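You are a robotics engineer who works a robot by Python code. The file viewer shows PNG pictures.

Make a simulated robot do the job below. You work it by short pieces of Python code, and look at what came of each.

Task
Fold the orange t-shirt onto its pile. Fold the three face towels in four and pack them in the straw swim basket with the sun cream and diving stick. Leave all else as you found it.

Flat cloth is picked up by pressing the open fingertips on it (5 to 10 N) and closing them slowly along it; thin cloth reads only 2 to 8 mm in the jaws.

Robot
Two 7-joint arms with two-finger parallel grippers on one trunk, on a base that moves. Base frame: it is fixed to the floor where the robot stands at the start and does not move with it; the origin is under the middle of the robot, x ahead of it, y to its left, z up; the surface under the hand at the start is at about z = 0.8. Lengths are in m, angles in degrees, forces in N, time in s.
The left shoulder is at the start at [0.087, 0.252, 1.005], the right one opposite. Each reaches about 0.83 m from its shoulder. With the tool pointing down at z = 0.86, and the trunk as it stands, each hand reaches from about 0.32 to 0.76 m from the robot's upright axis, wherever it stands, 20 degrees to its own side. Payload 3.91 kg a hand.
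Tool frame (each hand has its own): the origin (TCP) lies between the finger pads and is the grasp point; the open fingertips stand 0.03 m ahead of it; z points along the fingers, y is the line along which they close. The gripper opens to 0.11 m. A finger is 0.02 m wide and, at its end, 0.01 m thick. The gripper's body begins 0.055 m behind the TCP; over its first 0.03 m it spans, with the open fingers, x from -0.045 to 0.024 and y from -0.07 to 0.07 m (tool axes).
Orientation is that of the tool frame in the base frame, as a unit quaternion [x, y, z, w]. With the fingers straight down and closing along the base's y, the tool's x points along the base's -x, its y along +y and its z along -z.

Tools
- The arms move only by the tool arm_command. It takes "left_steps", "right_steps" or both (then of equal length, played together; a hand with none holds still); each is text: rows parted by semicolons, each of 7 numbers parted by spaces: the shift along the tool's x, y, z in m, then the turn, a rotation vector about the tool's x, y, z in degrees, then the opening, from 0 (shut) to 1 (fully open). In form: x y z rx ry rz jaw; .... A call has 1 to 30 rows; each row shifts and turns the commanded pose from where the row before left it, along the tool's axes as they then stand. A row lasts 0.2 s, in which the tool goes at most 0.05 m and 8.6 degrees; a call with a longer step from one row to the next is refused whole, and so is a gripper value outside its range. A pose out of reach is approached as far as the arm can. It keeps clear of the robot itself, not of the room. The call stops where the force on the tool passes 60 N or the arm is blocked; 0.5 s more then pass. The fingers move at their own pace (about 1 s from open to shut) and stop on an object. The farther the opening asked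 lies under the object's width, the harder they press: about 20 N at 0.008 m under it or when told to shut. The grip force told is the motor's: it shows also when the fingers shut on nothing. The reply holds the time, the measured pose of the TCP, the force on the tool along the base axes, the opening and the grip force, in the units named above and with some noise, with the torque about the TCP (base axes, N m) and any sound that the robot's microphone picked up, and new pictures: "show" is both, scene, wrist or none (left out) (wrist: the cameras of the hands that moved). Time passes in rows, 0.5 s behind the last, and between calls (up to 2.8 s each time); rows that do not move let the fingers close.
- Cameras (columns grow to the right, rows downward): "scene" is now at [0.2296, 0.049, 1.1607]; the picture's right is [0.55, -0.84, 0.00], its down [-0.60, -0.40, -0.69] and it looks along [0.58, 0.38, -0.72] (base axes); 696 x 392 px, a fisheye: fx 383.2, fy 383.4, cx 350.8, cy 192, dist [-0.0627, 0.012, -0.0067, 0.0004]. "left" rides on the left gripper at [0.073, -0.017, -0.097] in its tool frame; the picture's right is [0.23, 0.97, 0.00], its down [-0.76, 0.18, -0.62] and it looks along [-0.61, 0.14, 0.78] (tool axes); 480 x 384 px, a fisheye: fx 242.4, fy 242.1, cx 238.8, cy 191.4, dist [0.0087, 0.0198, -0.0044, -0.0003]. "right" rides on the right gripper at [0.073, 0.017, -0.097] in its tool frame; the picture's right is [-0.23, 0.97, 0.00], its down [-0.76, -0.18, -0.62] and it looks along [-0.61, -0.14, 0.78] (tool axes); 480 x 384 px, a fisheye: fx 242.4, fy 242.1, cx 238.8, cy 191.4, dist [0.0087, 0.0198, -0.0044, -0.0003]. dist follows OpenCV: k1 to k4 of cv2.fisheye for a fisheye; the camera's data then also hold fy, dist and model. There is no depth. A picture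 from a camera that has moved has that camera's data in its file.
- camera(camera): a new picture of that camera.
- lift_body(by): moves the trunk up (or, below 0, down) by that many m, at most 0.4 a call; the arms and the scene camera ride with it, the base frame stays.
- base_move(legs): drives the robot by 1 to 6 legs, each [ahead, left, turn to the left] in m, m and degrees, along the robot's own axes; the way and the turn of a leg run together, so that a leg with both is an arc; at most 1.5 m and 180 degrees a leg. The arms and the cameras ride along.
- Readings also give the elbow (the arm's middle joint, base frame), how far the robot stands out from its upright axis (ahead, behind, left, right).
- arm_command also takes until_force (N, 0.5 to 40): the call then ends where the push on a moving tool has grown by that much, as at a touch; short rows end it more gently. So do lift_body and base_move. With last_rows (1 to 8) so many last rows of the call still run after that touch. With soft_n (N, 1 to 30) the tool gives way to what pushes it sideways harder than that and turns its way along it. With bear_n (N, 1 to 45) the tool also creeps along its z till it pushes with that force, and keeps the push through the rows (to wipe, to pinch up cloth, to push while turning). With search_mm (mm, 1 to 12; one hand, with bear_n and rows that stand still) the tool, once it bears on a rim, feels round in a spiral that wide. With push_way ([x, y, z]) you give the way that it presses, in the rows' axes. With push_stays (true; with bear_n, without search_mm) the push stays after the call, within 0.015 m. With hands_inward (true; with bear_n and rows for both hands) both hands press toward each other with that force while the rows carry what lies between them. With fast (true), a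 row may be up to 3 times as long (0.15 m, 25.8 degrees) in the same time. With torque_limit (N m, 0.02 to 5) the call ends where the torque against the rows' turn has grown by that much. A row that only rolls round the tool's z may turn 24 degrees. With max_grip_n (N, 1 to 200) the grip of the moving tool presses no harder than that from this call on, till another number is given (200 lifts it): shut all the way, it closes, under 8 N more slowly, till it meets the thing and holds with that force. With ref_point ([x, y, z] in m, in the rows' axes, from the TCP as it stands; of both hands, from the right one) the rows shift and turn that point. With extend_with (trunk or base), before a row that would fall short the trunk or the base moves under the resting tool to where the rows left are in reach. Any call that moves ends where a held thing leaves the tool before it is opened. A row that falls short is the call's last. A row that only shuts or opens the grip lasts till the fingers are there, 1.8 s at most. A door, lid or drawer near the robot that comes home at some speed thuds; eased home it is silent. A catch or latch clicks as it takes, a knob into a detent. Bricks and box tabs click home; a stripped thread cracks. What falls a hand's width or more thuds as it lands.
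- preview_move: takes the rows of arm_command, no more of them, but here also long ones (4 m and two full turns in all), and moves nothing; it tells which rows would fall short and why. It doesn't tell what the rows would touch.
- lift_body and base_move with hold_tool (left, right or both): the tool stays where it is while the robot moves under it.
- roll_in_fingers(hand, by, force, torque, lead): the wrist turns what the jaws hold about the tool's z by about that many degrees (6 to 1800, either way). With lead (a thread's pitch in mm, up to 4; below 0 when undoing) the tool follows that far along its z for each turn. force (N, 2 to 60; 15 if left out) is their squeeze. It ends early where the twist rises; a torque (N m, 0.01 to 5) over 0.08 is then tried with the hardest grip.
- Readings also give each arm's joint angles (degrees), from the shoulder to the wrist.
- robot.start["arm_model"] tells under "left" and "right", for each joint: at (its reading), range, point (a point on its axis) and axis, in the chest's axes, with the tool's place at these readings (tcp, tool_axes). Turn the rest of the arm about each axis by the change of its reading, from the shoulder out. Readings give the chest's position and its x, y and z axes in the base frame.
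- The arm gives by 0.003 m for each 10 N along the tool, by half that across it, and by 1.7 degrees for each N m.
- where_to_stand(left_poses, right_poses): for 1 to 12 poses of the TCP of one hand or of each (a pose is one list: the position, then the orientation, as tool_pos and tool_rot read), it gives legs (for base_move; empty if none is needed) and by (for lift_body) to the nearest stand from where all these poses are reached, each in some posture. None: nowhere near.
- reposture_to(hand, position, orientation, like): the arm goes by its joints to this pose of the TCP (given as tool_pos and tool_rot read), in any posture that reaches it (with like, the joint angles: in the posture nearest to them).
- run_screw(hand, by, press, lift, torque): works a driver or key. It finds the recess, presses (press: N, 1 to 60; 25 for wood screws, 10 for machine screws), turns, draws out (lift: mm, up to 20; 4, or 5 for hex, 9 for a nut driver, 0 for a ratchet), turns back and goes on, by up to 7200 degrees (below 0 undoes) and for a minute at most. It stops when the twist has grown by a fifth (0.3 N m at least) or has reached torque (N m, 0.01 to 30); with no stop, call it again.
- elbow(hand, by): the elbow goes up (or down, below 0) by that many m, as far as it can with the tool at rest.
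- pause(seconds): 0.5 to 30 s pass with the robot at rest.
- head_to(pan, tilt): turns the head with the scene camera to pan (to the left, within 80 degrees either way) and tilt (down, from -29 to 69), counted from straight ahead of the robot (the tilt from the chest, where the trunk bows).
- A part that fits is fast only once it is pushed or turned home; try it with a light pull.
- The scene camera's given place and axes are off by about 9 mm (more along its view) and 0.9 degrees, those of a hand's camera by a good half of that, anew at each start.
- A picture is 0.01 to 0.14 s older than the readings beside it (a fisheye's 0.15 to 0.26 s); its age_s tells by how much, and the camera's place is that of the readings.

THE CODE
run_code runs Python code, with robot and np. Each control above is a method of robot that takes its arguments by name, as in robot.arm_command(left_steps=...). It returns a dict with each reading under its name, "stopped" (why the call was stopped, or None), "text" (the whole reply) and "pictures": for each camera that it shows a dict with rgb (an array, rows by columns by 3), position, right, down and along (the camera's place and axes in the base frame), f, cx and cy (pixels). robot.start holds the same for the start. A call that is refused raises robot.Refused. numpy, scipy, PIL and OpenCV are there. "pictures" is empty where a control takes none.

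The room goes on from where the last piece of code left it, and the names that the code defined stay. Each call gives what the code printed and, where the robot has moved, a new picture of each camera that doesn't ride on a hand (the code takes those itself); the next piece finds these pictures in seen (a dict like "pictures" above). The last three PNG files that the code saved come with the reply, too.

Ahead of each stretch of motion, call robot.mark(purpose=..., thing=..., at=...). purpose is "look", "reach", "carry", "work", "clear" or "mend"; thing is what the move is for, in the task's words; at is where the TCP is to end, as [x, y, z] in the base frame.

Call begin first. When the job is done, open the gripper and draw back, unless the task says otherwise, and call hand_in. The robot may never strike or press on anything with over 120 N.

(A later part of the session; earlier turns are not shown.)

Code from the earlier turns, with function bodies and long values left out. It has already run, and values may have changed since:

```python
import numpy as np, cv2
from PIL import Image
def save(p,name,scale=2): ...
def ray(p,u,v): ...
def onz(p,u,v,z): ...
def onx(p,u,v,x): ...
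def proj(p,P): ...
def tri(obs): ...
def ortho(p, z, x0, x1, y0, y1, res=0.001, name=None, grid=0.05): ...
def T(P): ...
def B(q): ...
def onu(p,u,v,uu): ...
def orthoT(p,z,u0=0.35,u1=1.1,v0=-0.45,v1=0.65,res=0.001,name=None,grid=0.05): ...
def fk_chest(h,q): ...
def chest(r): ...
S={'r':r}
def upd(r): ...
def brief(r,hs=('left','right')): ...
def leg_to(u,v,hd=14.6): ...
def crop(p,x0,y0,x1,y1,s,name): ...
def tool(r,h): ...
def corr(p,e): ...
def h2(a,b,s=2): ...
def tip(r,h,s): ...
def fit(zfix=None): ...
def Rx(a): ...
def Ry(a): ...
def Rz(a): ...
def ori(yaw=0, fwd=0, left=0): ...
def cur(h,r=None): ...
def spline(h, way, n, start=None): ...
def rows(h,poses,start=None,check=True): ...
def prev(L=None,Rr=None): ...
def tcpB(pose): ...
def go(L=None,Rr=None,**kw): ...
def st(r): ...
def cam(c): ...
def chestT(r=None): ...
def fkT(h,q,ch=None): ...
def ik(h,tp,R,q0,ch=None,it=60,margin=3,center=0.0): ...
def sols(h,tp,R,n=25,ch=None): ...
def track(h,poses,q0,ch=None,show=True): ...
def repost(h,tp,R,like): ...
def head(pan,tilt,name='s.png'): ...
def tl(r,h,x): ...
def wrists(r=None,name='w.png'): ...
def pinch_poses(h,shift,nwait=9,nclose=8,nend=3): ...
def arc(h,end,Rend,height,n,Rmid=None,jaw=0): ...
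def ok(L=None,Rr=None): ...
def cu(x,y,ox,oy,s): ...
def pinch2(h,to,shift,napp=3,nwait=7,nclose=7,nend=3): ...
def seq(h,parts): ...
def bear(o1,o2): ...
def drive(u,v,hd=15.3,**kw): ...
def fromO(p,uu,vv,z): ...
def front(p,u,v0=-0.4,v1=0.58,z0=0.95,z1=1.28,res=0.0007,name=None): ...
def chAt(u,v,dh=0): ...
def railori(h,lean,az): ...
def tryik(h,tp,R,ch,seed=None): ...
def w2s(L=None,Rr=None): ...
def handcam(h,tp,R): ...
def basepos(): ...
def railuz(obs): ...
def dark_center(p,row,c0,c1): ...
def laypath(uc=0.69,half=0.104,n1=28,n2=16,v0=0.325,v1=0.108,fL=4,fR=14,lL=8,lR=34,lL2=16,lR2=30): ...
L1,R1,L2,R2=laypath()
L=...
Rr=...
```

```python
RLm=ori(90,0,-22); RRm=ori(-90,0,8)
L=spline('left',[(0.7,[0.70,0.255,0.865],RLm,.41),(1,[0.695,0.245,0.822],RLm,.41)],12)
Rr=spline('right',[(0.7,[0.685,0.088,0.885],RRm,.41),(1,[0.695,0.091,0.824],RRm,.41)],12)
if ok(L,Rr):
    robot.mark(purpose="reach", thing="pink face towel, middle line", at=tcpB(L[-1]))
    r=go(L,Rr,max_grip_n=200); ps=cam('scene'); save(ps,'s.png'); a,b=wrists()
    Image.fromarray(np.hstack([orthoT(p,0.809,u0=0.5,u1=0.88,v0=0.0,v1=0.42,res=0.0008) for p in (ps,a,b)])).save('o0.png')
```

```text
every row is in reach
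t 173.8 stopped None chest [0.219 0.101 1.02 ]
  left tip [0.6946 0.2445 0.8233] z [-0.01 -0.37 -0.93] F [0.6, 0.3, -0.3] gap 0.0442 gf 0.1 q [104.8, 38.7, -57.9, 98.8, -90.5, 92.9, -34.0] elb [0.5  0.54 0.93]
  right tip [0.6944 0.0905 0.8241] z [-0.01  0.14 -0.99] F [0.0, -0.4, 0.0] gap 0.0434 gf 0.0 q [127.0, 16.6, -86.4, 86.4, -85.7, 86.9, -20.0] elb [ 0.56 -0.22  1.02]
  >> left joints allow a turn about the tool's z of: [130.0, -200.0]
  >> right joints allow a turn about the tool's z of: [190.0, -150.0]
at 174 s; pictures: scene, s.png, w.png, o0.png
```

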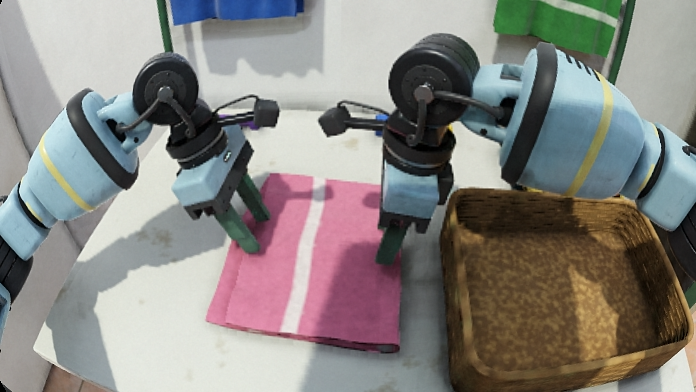

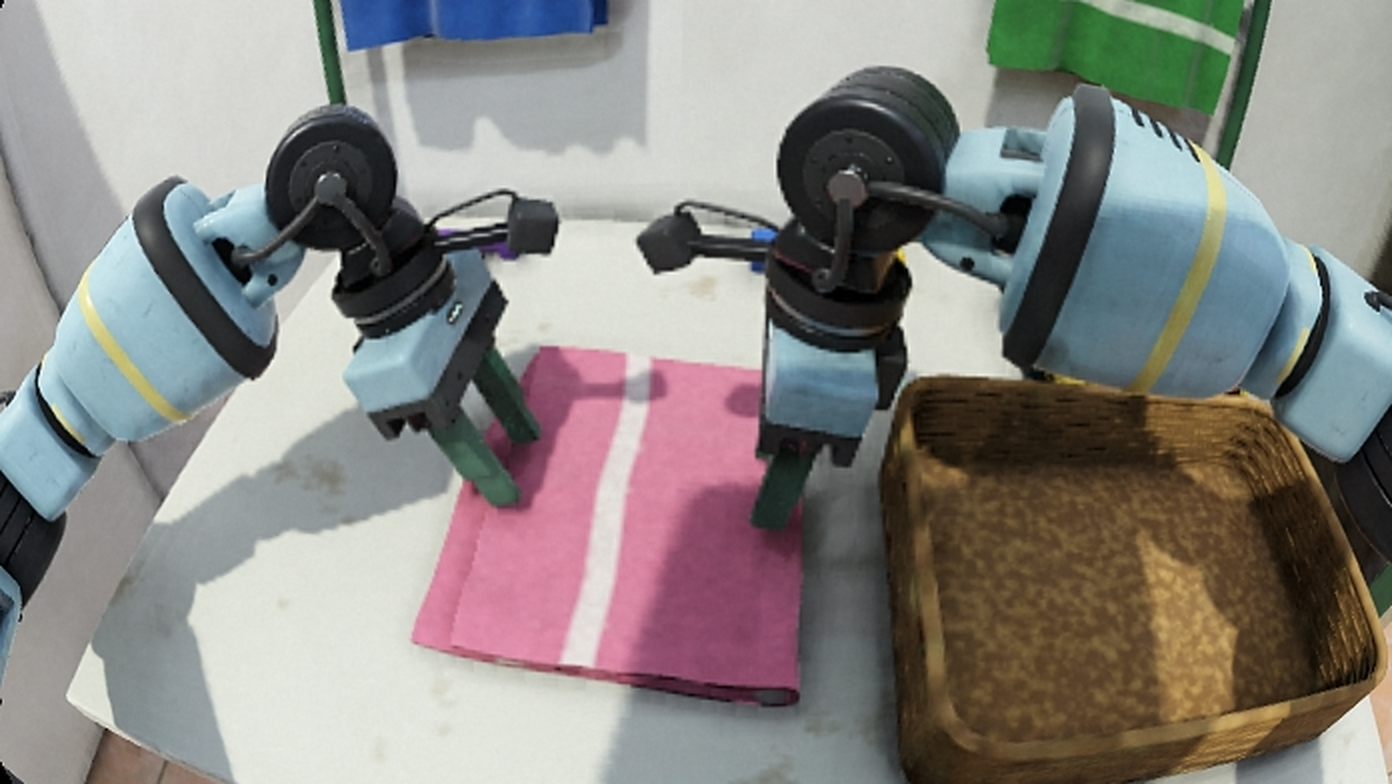

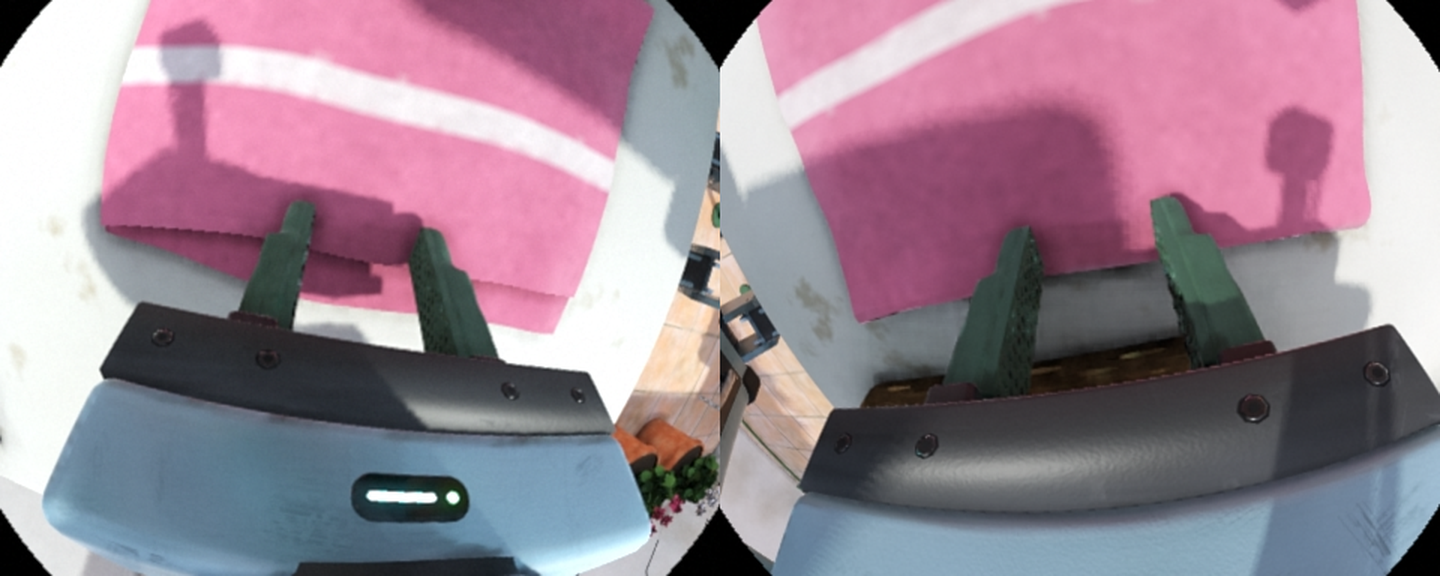

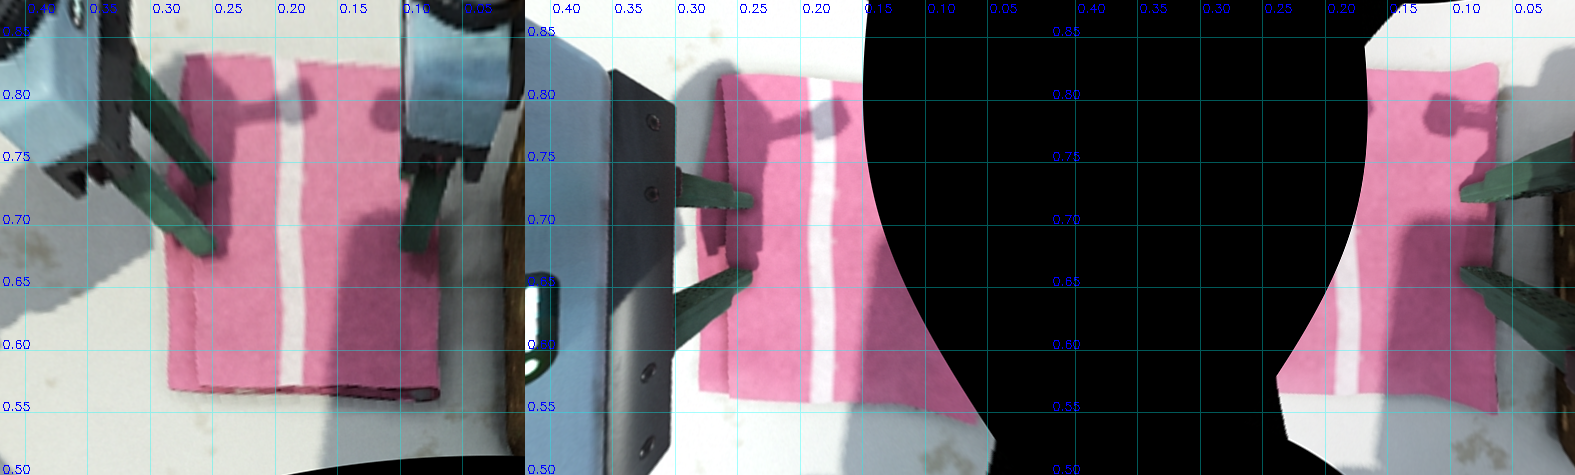

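```python
PL,RL,_=cur('left'); PR,RR,_=cur('right')
L=pinch2('left',[0.692,0.246,0.819],[0,0,0],napp=2,nwait=6,nclose=10); Rr=pinch2('right',[0.692,0.088,0.819],[0,0,0],napp=2,nwait=6,nclose=10)
robot.mark(purpose="work", thing="pink face towel, pinch the middle line", at=tcpB(([0.692,0.242,0.81],RL)))
r=go(L,Rr,bear_n=8); a,b=wrists(); ps=cam('scene'); save(ps,'s.png')
```

```text
t 178.4 stopped None chest [0.218 0.101 1.019]
  left tip [0.6915 0.2432 0.8155] z [ 0.   -0.38 -0.93] F [0.8, -0.4, 7.6] gap 0.0088 gf 19.8 q [103.7, 39.1, -58.1, 99.9, -91.3, 91.7, -33.9] elb [0.5  0.54 0.92]
  right tip [0.6915 0.0908 0.8089] z [ 0.    0.14 -0.99] F [-1.5, 0.4, 9.6] gap 0.0109 gf 19.7 q [125.4, 17.1, -87.0, 87.9, -87.4, 85.2, -19.6] elb [ 0.56 -0.22  1.01]
  >> left joints allow a turn about the tool's z of: [130.0, -200.0]
  >> right joints allow a turn about the tool's z of: [190.0, -150.0]
at 178 s; pictures: scene, w.png, s.png
```

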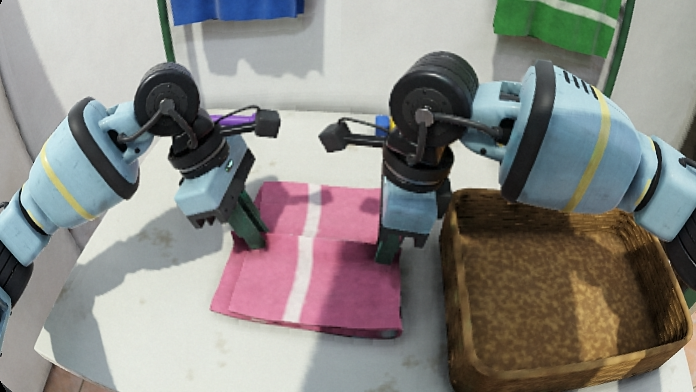

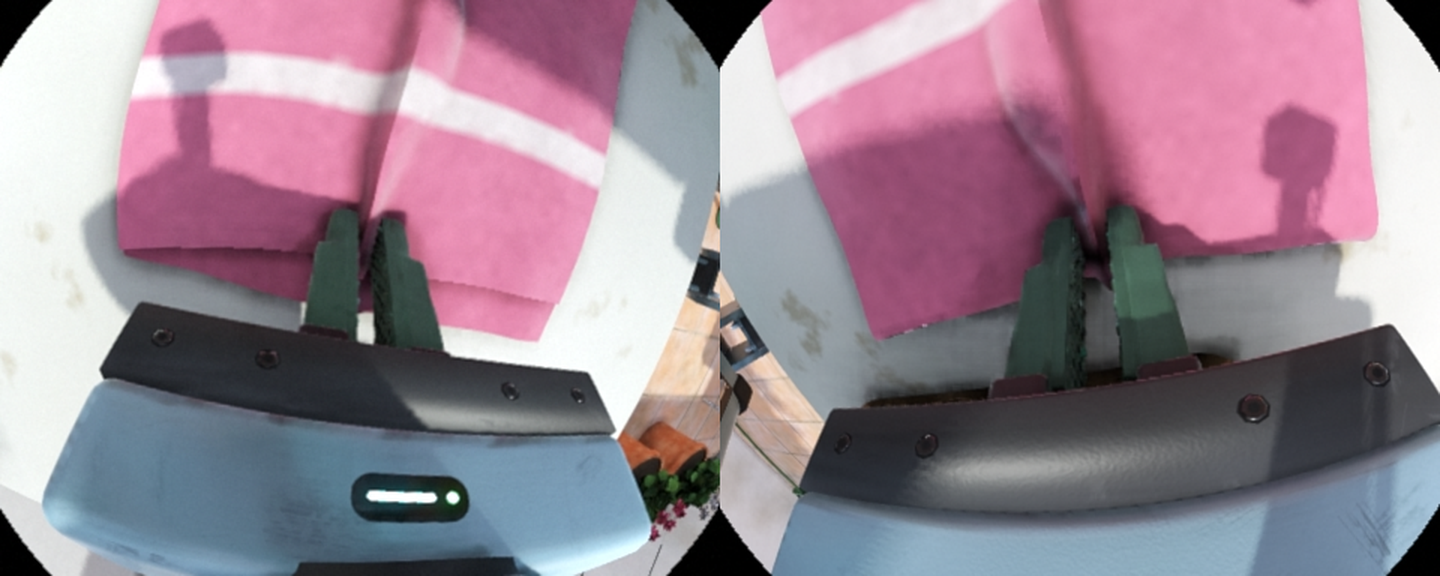

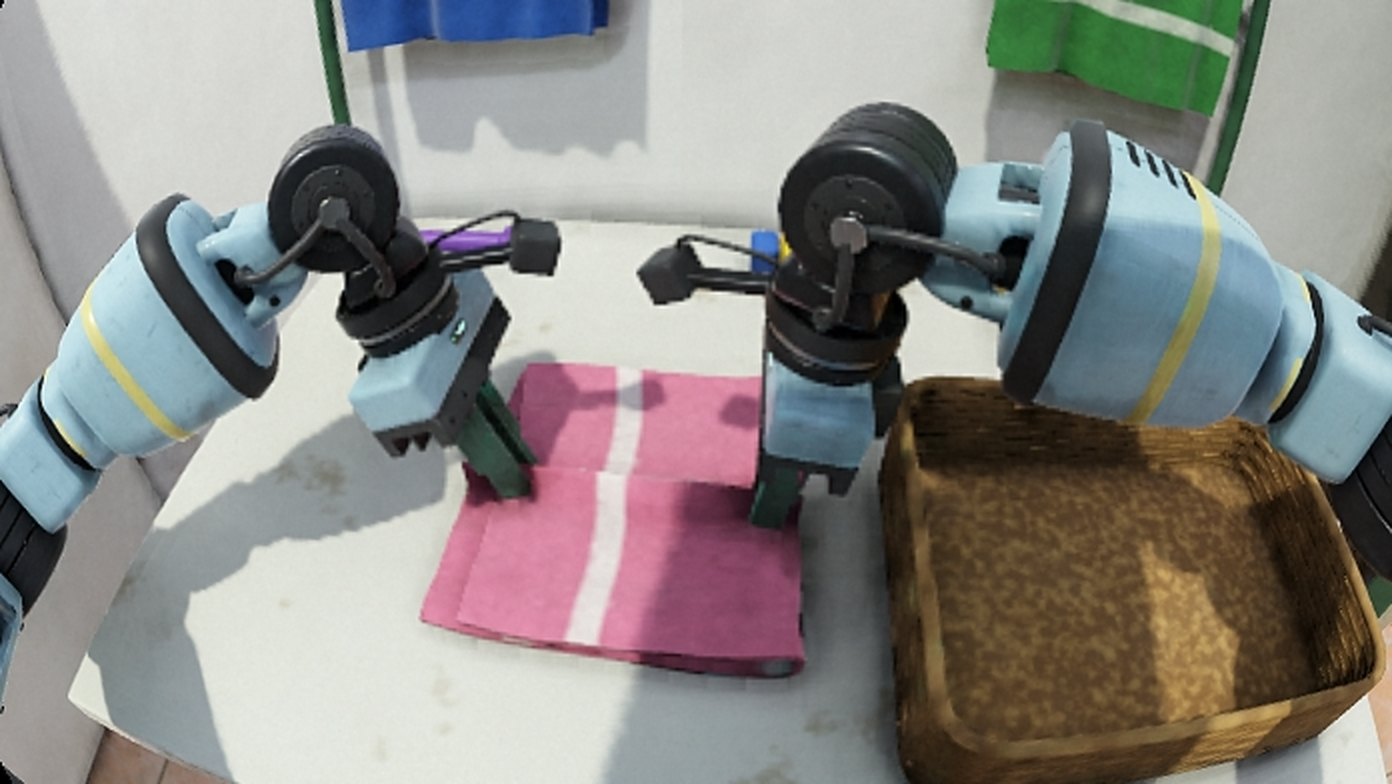

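```python
def grip_pts(h,jaw):
    g=jaw*0.11/2+0.004; pts=[]
    def box(x0,x1,y0,y1,z0,z1,n=5):
        for x in np.linspace(x0,x1,n):
            for y in np.linspace(y0,y1,n):
                for z in np.linspace(z0,z1,n): pts.append((x,y,z))
    box(-0.045,0.024,-0.07,0.07,-0.115,-0.085,7); box(-0.068,-0.04,-0.025,0.025,-0.14,-0.095,3)
    s=-1 if h=='left' else 1; box(0.055,0.1,0.017*s-0.02,0.017*s+0.02,-0.16,-0.112,3)
    for sg in (1,-1):
        box(-0.01,0.01,sg*g,sg*(g+0.01),-0.025,0,3); box(-0.012,0.012,sg*g,sg*(g+0.02),-0.085,-0.025,4)
    return np.array(pts)
BK=dict(cu=0.63,cv=-0.1315,hu=0.13,hv=0.1635,r=0.04,t=0.012,top=0.875)
def rimclear(h,poses):
    m=9
    for tp,R,j in poses:
        Q=np.array(tp)+grip_pts(h,j)@R.T
        q=np.abs(Q[:,:2]-[BK['cu'],BK['cv']])-[BK['hu']-BK['r'],BK['hv']-BK['r']]
        sd=np.linalg.norm(np.maximum(q,0),axis=1)+np.minimum(q.max(1),0)-BK['r']
        dw=np.abs(sd+BK['t']/2)-BK['t']/2; dz=Q[:,2]-BK['top']
        d=np.hypot(np.maximum(dw,0),np.maximum(dz,0))+np.minimum(np.maximum(dw,dz),0); m=min(m,d.min())
    return round(m,4)
print('check on earlier touch',rimclear('right',[([0.585,0.107,0.826],ori(-180,14,30),0)]))
def basket_paths(vR=-0.193,u0=0.722,u1=0.637,zf=0.807,n1=20,n2=11,spread=0.003):
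    PL,RL,_=cur('left'); PR,RR,_=cur('right'); dv=PL[1]-PR[1]+spread; vL=vR+dv
    RLa=ori(90,0,-15); RRa=ori(-90,0,10); RLb=ori(90,12,-14); RRb=ori(-90,12,10)
    def one(h,P,R,v,Ra,Rb,dvv):
        A=spline(h,[(0.27,[P[0],P[1]+dvv,0.95],R,0),(0.45,[P[0]-0.005,P[1]-0.04+dvv,1.015],R,0),(0.8,[u0-0.012,v+0.005,1.012],Ra,0),(1,[u0,v,zf+0.135],Ra,0)],n1)
        Bp=spline(h,[(0.25,[u0-0.008,v,zf+0.105],Ra,0),(0.65,[(u0+u1)/2-0.008,v,zf+0.06],Rb,0),(1,[u1,v,zf+0.028],Rb,0)],n2,A[-1])
        return A,Bp
    return (*one('left',PL,RL,vL,RLa,RLb,spread),*one('right',PR,RR,vR,RRa,RRb,0))
LA,LB,RA,RB=basket_paths(n1=24)
print(rimclear('left',LA+LB),rimclear('right',RA+RB))
track('right',RA[-6::5]+RB[-1:],S['r']['right_joint angles'])
if ok(LA+LB[1::3]+LB[-1:],RA+RB[1::3]+RB[-1:]):
    robot.mark(purpose="carry", thing="pink face towel into the basket", at=tcpB(LB[-1]))
    r=go(LA,RA); a,b=wrists(); ps=cam('scene'); save(ps,'s.png')
```

```text
check on earlier touch -0.004
0.0157 0.0355
   [ 0.709 -0.187  1.012] [146.  46. -83.  80. -71. 108. -50.] err 0.000 0.0 elb [ 0.47 -0.37  1.1 ] wr [ 0.71 -0.23  1.23]
   [ 0.722 -0.193  0.942] [141.  49. -87.  84. -73.  99. -52.] err 0.000 0.0 elb [ 0.47 -0.38  1.07] wr [ 0.72 -0.23  1.16]
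   [ 0.637 -0.193  0.835] [130.  70. -89. 121. -89.  79. -37.] err 0.000 0.0 elb [ 0.38 -0.45  1.02] wr [ 0.59 -0.23  1.05]
left hand would fall short: row 19 (row 19: the arm would meet the robot's body; short by 0.009 m and 1.0 degrees; the last pose is in reach with the trunk moved by 0.1 m; with extend_with the robot looks for a place from which the rows are in reach)
at 178 s; pictures: scene
```

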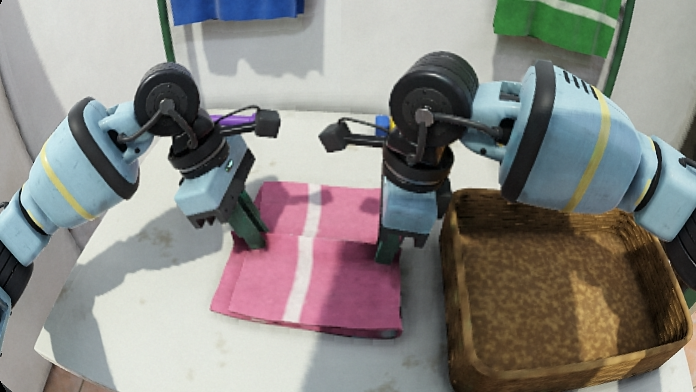

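```python
def basket_paths(vR=-0.193,u0=0.722,u1=0.637,zf=0.807,n1=24,n2=11,spread=0.003,zt=1.012,fb=12):
    PL,RL,_=cur('left'); PR,RR,_=cur('right'); dv=PL[1]-PR[1]+spread; vL=vR+dv
    RLa=ori(90,6,-26); RRa=ori(-90,6,10); RLb=ori(90,fb,-16); RRb=ori(-90,fb,10)
    def one(h,P,R,v,Ra,Rb,dvv):
        A=spline(h,[(0.27,[P[0],P[1]+dvv,0.95],R,0),(0.45,[P[0]-0.005,P[1]-0.04+dvv,zt+0.003],R,0),(0.8,[u0-0.012,v+0.005,zt],Ra,0),(1,[u0,v,zf+0.135],Ra,0)],n1)
        Bp=spline(h,[(0.25,[u0+np.sign(u1-u0)*0.008,v,zf+0.105],Ra,0),(0.65,[(u0+u1)/2+np.sign(u1-u0)*0.008,v,zf+0.06],Rb,0),(1,[u1,v,zf+0.028],Rb,0)],n2,A[-1])
        return A,Bp
    return (*one('left',PL,RL,vL,RLa,RLb,spread),*one('right',PR,RR,vR,RRa,RRb,0))
LA,LB,RA,RB=basket_paths()
print(rimclear('left',LA+LB),rimclear('right',RA+RB))
if ok(LA+LB[1::3]+LB[-1:],RA+RB[1::3]+RB[-1:]):
    robot.mark(purpose="carry", thing="pink face towel into the basket", at=tcpB(LB[-1]))
    r=go(LA,RA); a,b=wrists(); ps=cam('scene'); save(ps,'s.png')
```

```text
0.0135 0.0355
every row is in reach
t 183.7 stopped None chest [0.219 0.101 1.019]
  left tip [ 0.7221 -0.0395  0.9361] z [ 0.1  -0.43 -0.9 ] F [0.8, -2.3, -0.2] gap 0.0081 gf 19.9 q [130.1, -1.0, -73.2, 67.1, -88.0, 81.2, -19.8] elb [0.57 0.32 1.04]
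  right tip [ 0.722  -0.1928  0.9386] z [ 0.1   0.17 -0.98] F [-0.7, 2.4, -0.2] gap 0.0083 gf 20.2 q [136.3, 52.0, -80.4, 90.4, -79.0, 97.2, -48.2] elb [ 0.46 -0.39  1.06]
  >> left joints allow a turn about the tool's z of: [150.0, -190.0]
  >> right joints allow a turn about the tool's z of: [220.0, -120.0]
at 185 s; pictures: scene, w.png, s.png
```

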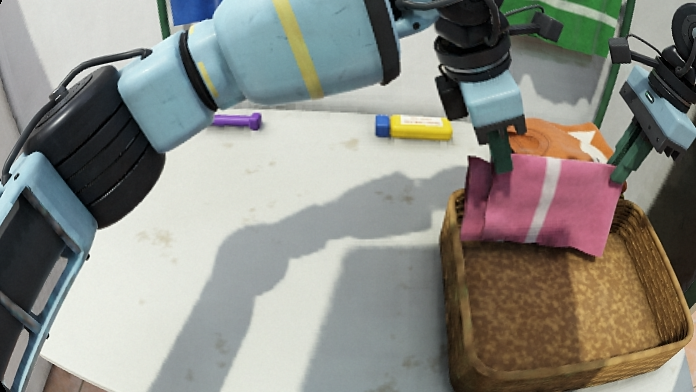

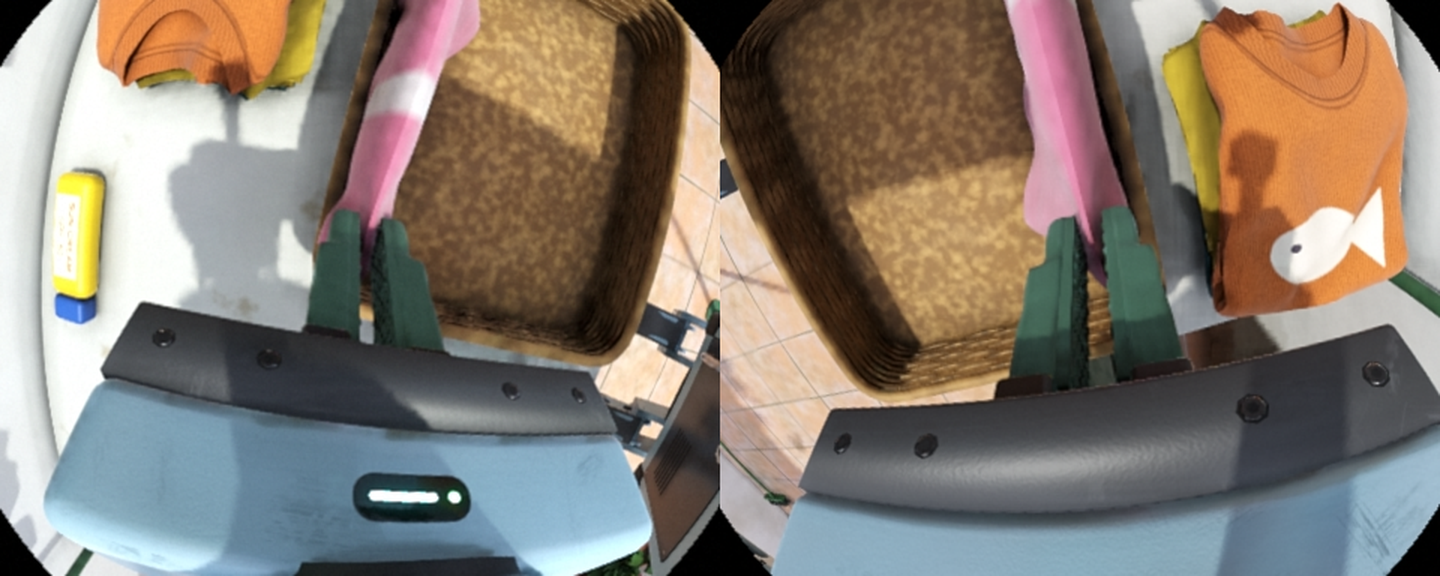

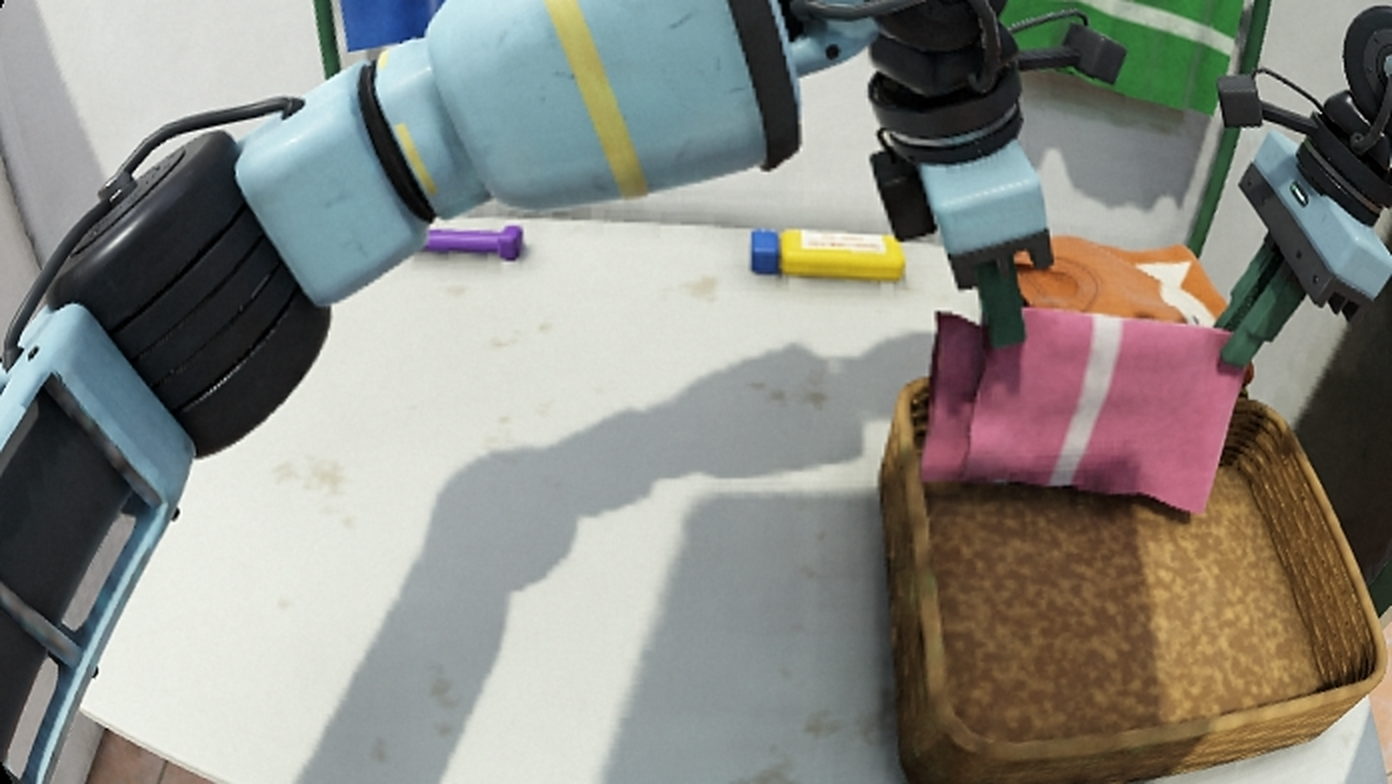

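```python
def laydown(u0,u1,zf,n=13,f1=22,f2=12,lL=-16):
    out=[]; sg=np.sign(u1-u0)
    for h,yaw,l1,l2 in (('left',90,-24,lL),('right',-90,10,10)):
        P,R,_=cur(h); v=P[1]
        out.append(spline(h,[(0.25,[u0+0.19*(u1-u0),v,zf+0.117],ori(yaw,-sg*f1,l1),0),(0.52,[u0+0.52*(u1-u0),v,zf+0.086],ori(yaw,-sg*f1,l1),0),(0.8,[u0+0.83*(u1-u0),v,zf+0.052],ori(yaw,-sg*(f1+f2)/2,l2),0),(1,[u1,v,zf+0.030],ori(yaw,-sg*f2,l2),0)],n))
    return out
LB,RB=laydown(0.722,0.632,0.807)
print(rimclear('left',LB),rimclear('right',RB))
if ok(LB,RB):
    robot.mark(purpose="carry", thing="pink face towel into the basket", at=tcpB(LB[-1]))
    r=go(LB,RB); a,b=wrists(); ps=cam('scene'); save(ps,'s.png')
```

```text
0.0155 0.0375
every row is in reach
t 187.8 stopped None chest [0.219 0.101 1.019]
  left tip [ 0.6326 -0.038   0.8371] z [ 0.21 -0.27 -0.94] F [0.4, -1.1, 0.7] gap 0.0075 gf 18.7 q [127.2, 0.8, -85.7, 93.0, -101.1, 79.1, 4.7] elb [0.57 0.33 1.02]
  right tip [ 0.6322 -0.1929  0.8372] z [ 0.21  0.17 -0.96] F [-0.3, 1.0, 1.1] gap 0.0078 gf 19.0 q [127.2, 70.1, -84.3, 122.3, -89.2, 80.9, -36.5] elb [ 0.38 -0.45  1.02]
  >> left joints allow a turn about the tool's z of: [170.0, -190.0]
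  >> right joints allow a turn about the tool's z of: [200.0, -130.0]
at 188 s; pictures: scene, w.png, s.png
```

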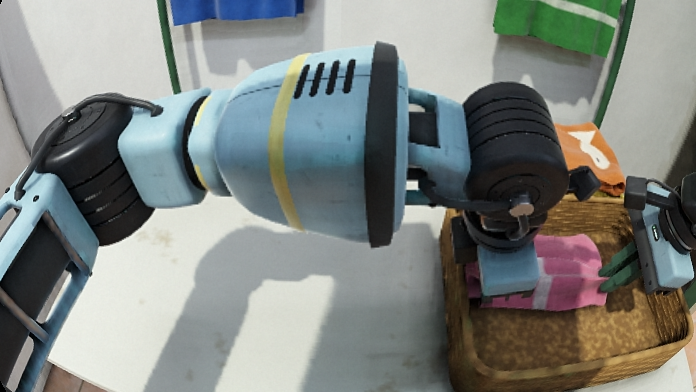

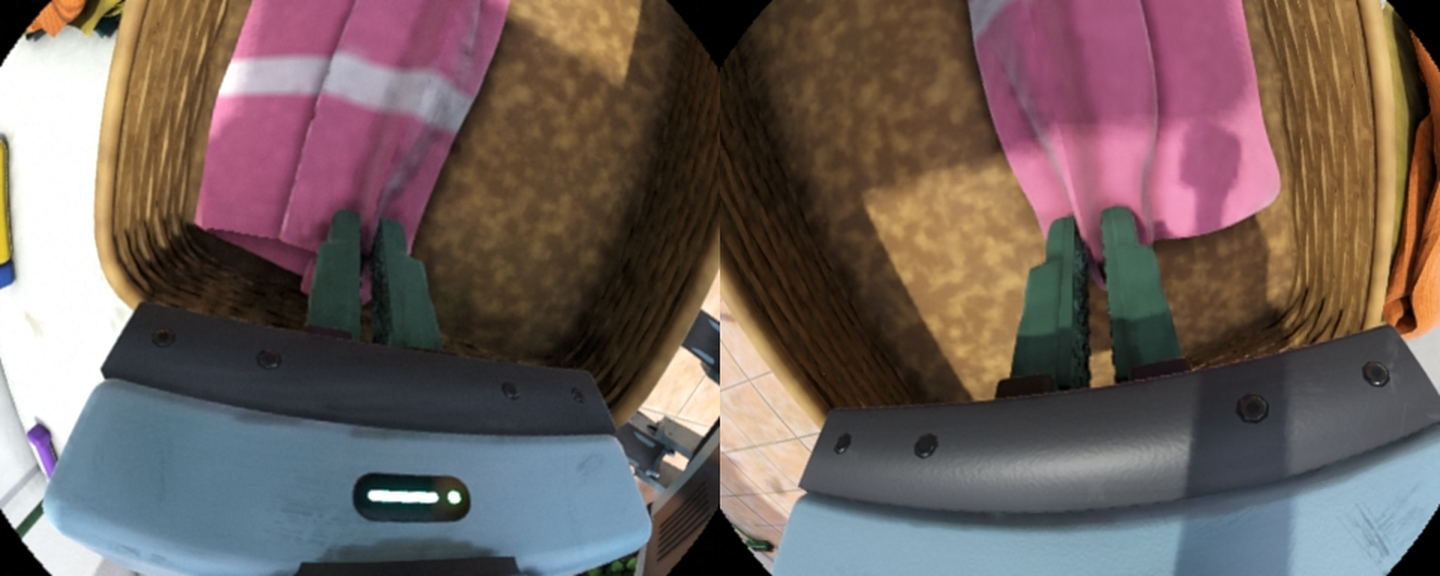

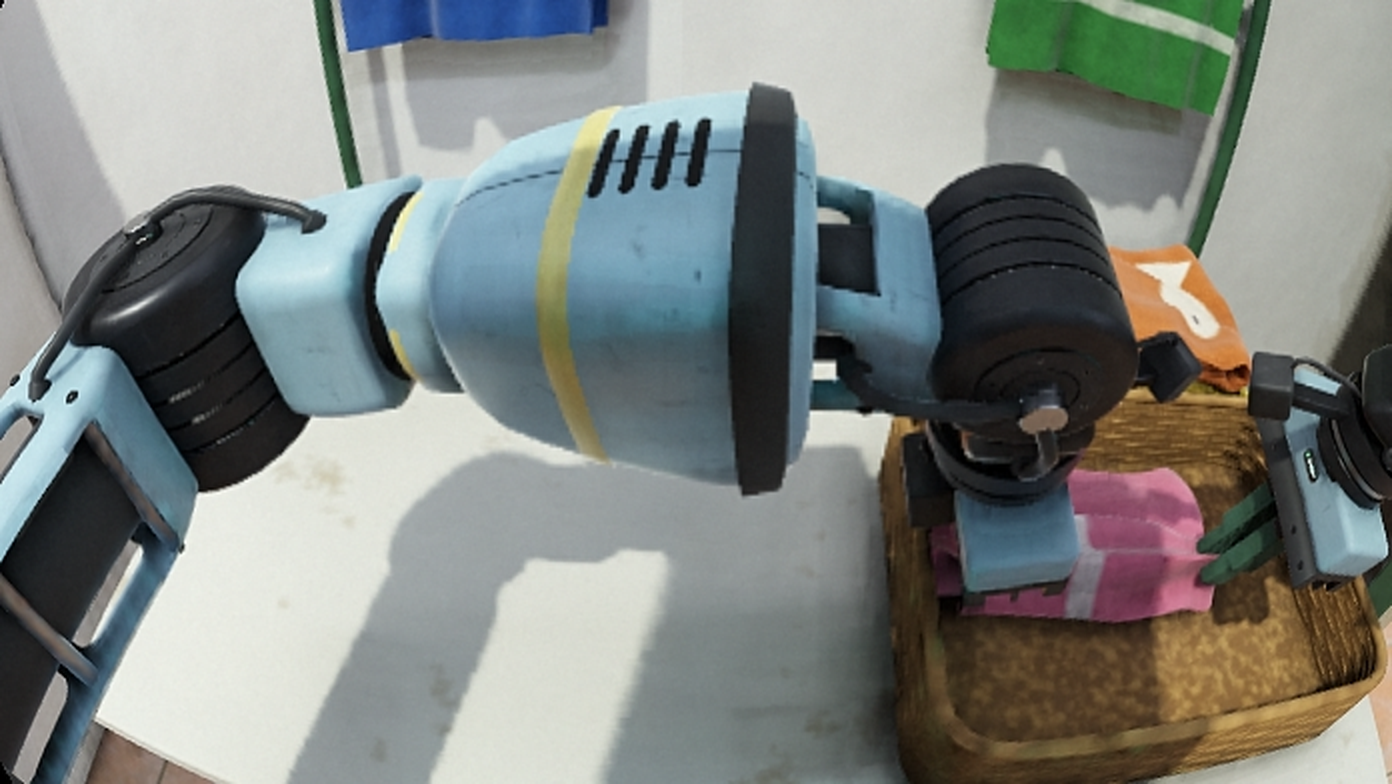

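```python
Image.fromarray(np.hstack([orthoT(p,0.82,u0=0.5,u1=0.8,v0=-0.3,v1=0.05,res=0.0007) for p in (ps,a,b)])).save('o0.png')
crop(ps,450,210,650,330,6,'c.png')
Image.fromarray(np.hstack([a['rgb'][0:240,110:350],b['rgb'][0:240,150:390]])).resize((1440,720),Image.BICUBIC).save('c2.png')
```

```text
at 188 s; pictures: o0.png, c.png, c2.png
```

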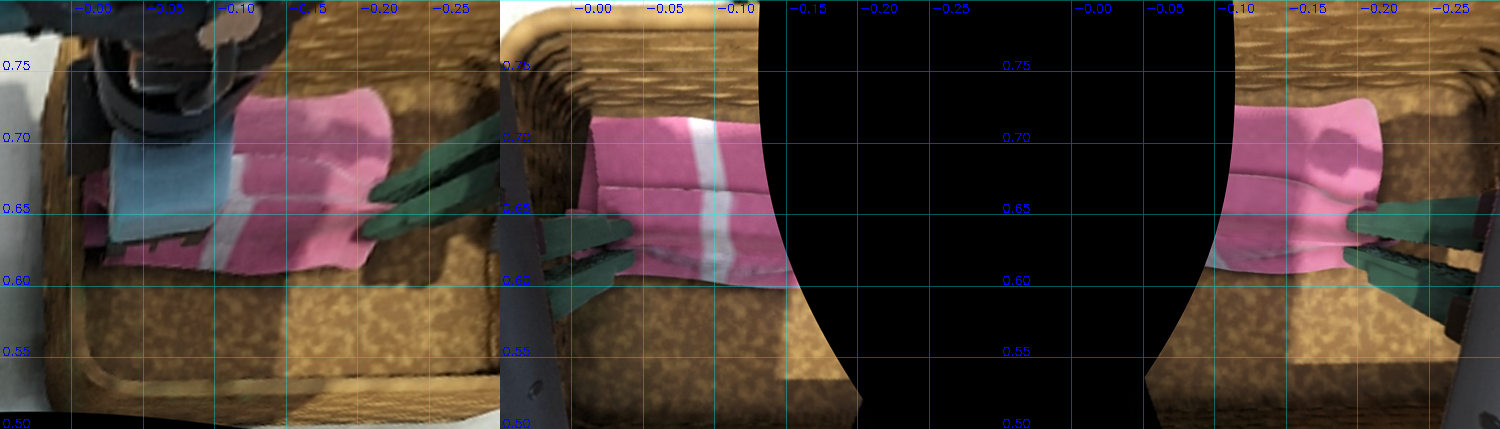

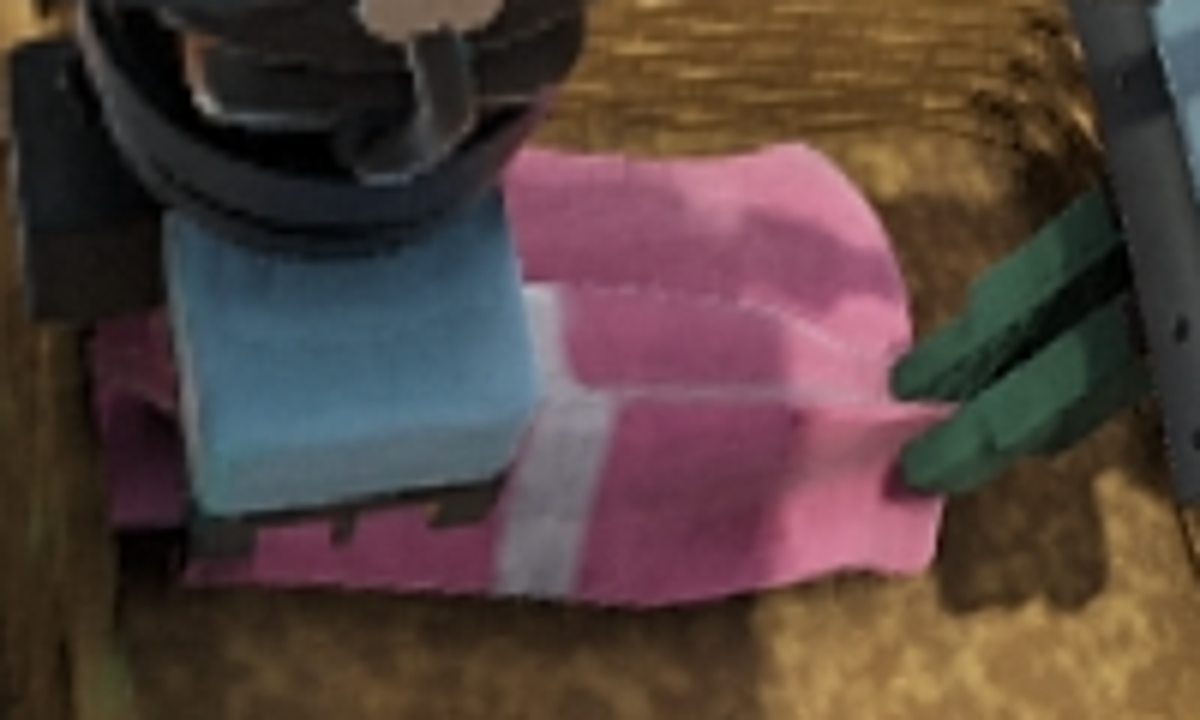

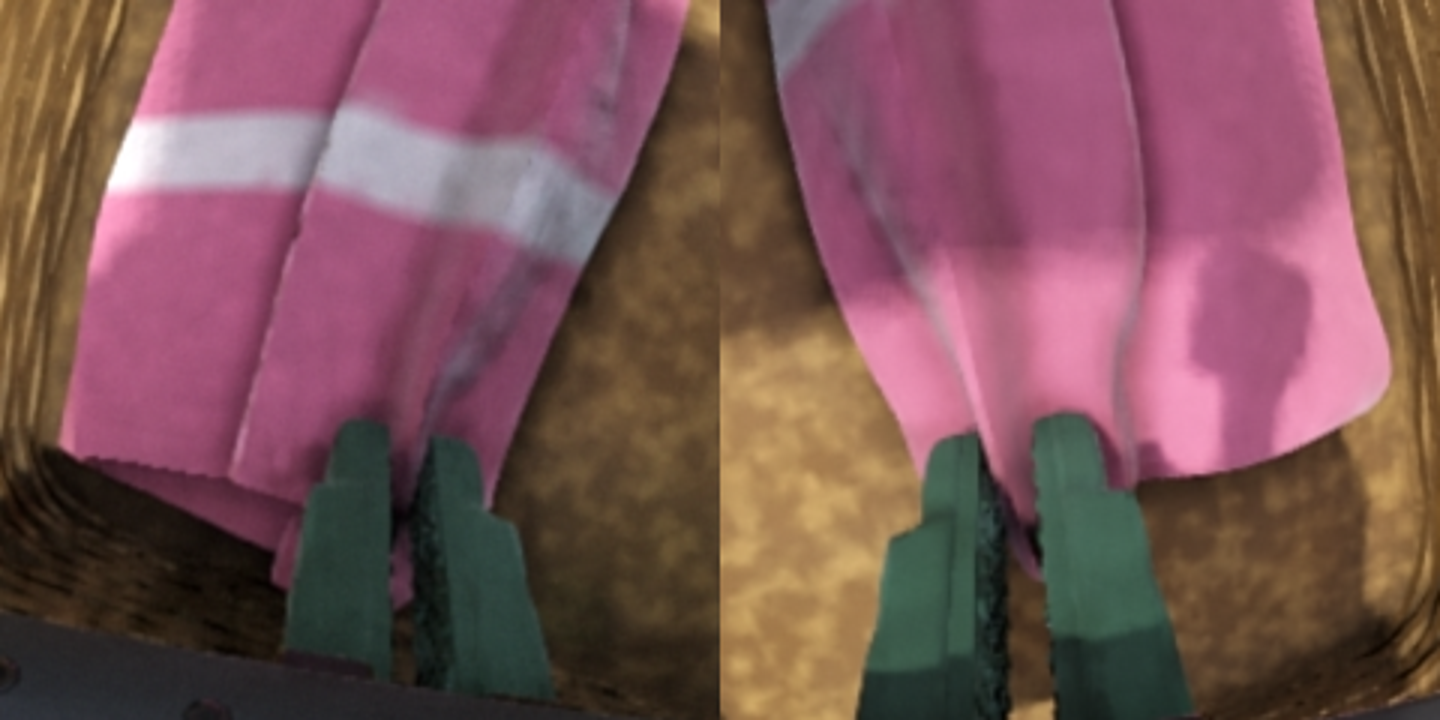

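```python
PL,RL,_=cur('left'); PR,RR,_=cur('right')
L=spline('left',[(0.5,[0.60,PL[1]-0.002,0.858],ori(90,10,-16),0),(1,[0.572,PL[1]-0.006,0.848],ori(90,4,-16),0)],9)
Rr=spline('right',[(0.5,[0.60,PR[1]-0.002,0.858],ori(-90,10,10),0),(1,[0.572,PR[1]-0.006,0.848],ori(-90,4,10),0)],9)
print(rimclear('left',L),rimclear('right',Rr))
if ok(L,Rr):
    robot.mark(purpose="mend", thing="pink face towel, pull the pleat out", at=tcpB(L[-1]))
    r=go(L,Rr); a,b=wrists(); ps=cam('scene'); save(ps,'s.png')
    Image.fromarray(np.hstack([orthoT(p,0.825,u0=0.5,u1=0.8,v0=-0.3,v1=0.05,res=0.0007) for p in (ps,a,b)])).save('o0.png')
```

```text
0.0235 0.0343
every row is in reach
t 190.1 stopped None chest [0.219 0.102 1.019]
  left tip [ 0.5728 -0.044   0.8484] z [ 0.07 -0.28 -0.96] F [0.4, -0.4, -0.1] gap 0.0073 gf 18.0 q [126.4, -0.1, -82.2, 97.3, -94.0, 82.0, 8.3] elb [0.57 0.32 1.02]
  right tip [ 0.572  -0.1994  0.8484] z [ 0.07  0.17 -0.98] F [0.3, 0.5, 0.0] gap 0.0078 gf 18.6 q [128.1, 74.6, -81.7, 127.6, -80.2, 87.8, -36.1] elb [ 0.35 -0.46  1.02]
  >> left joints allow a turn about the tool's z of: [180.0, -160.0]
  >> right joints allow a turn about the tool's z of: [210.0, -130.0]
at 190 s; pictures: scene, w.png, s.png, o0.png
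```

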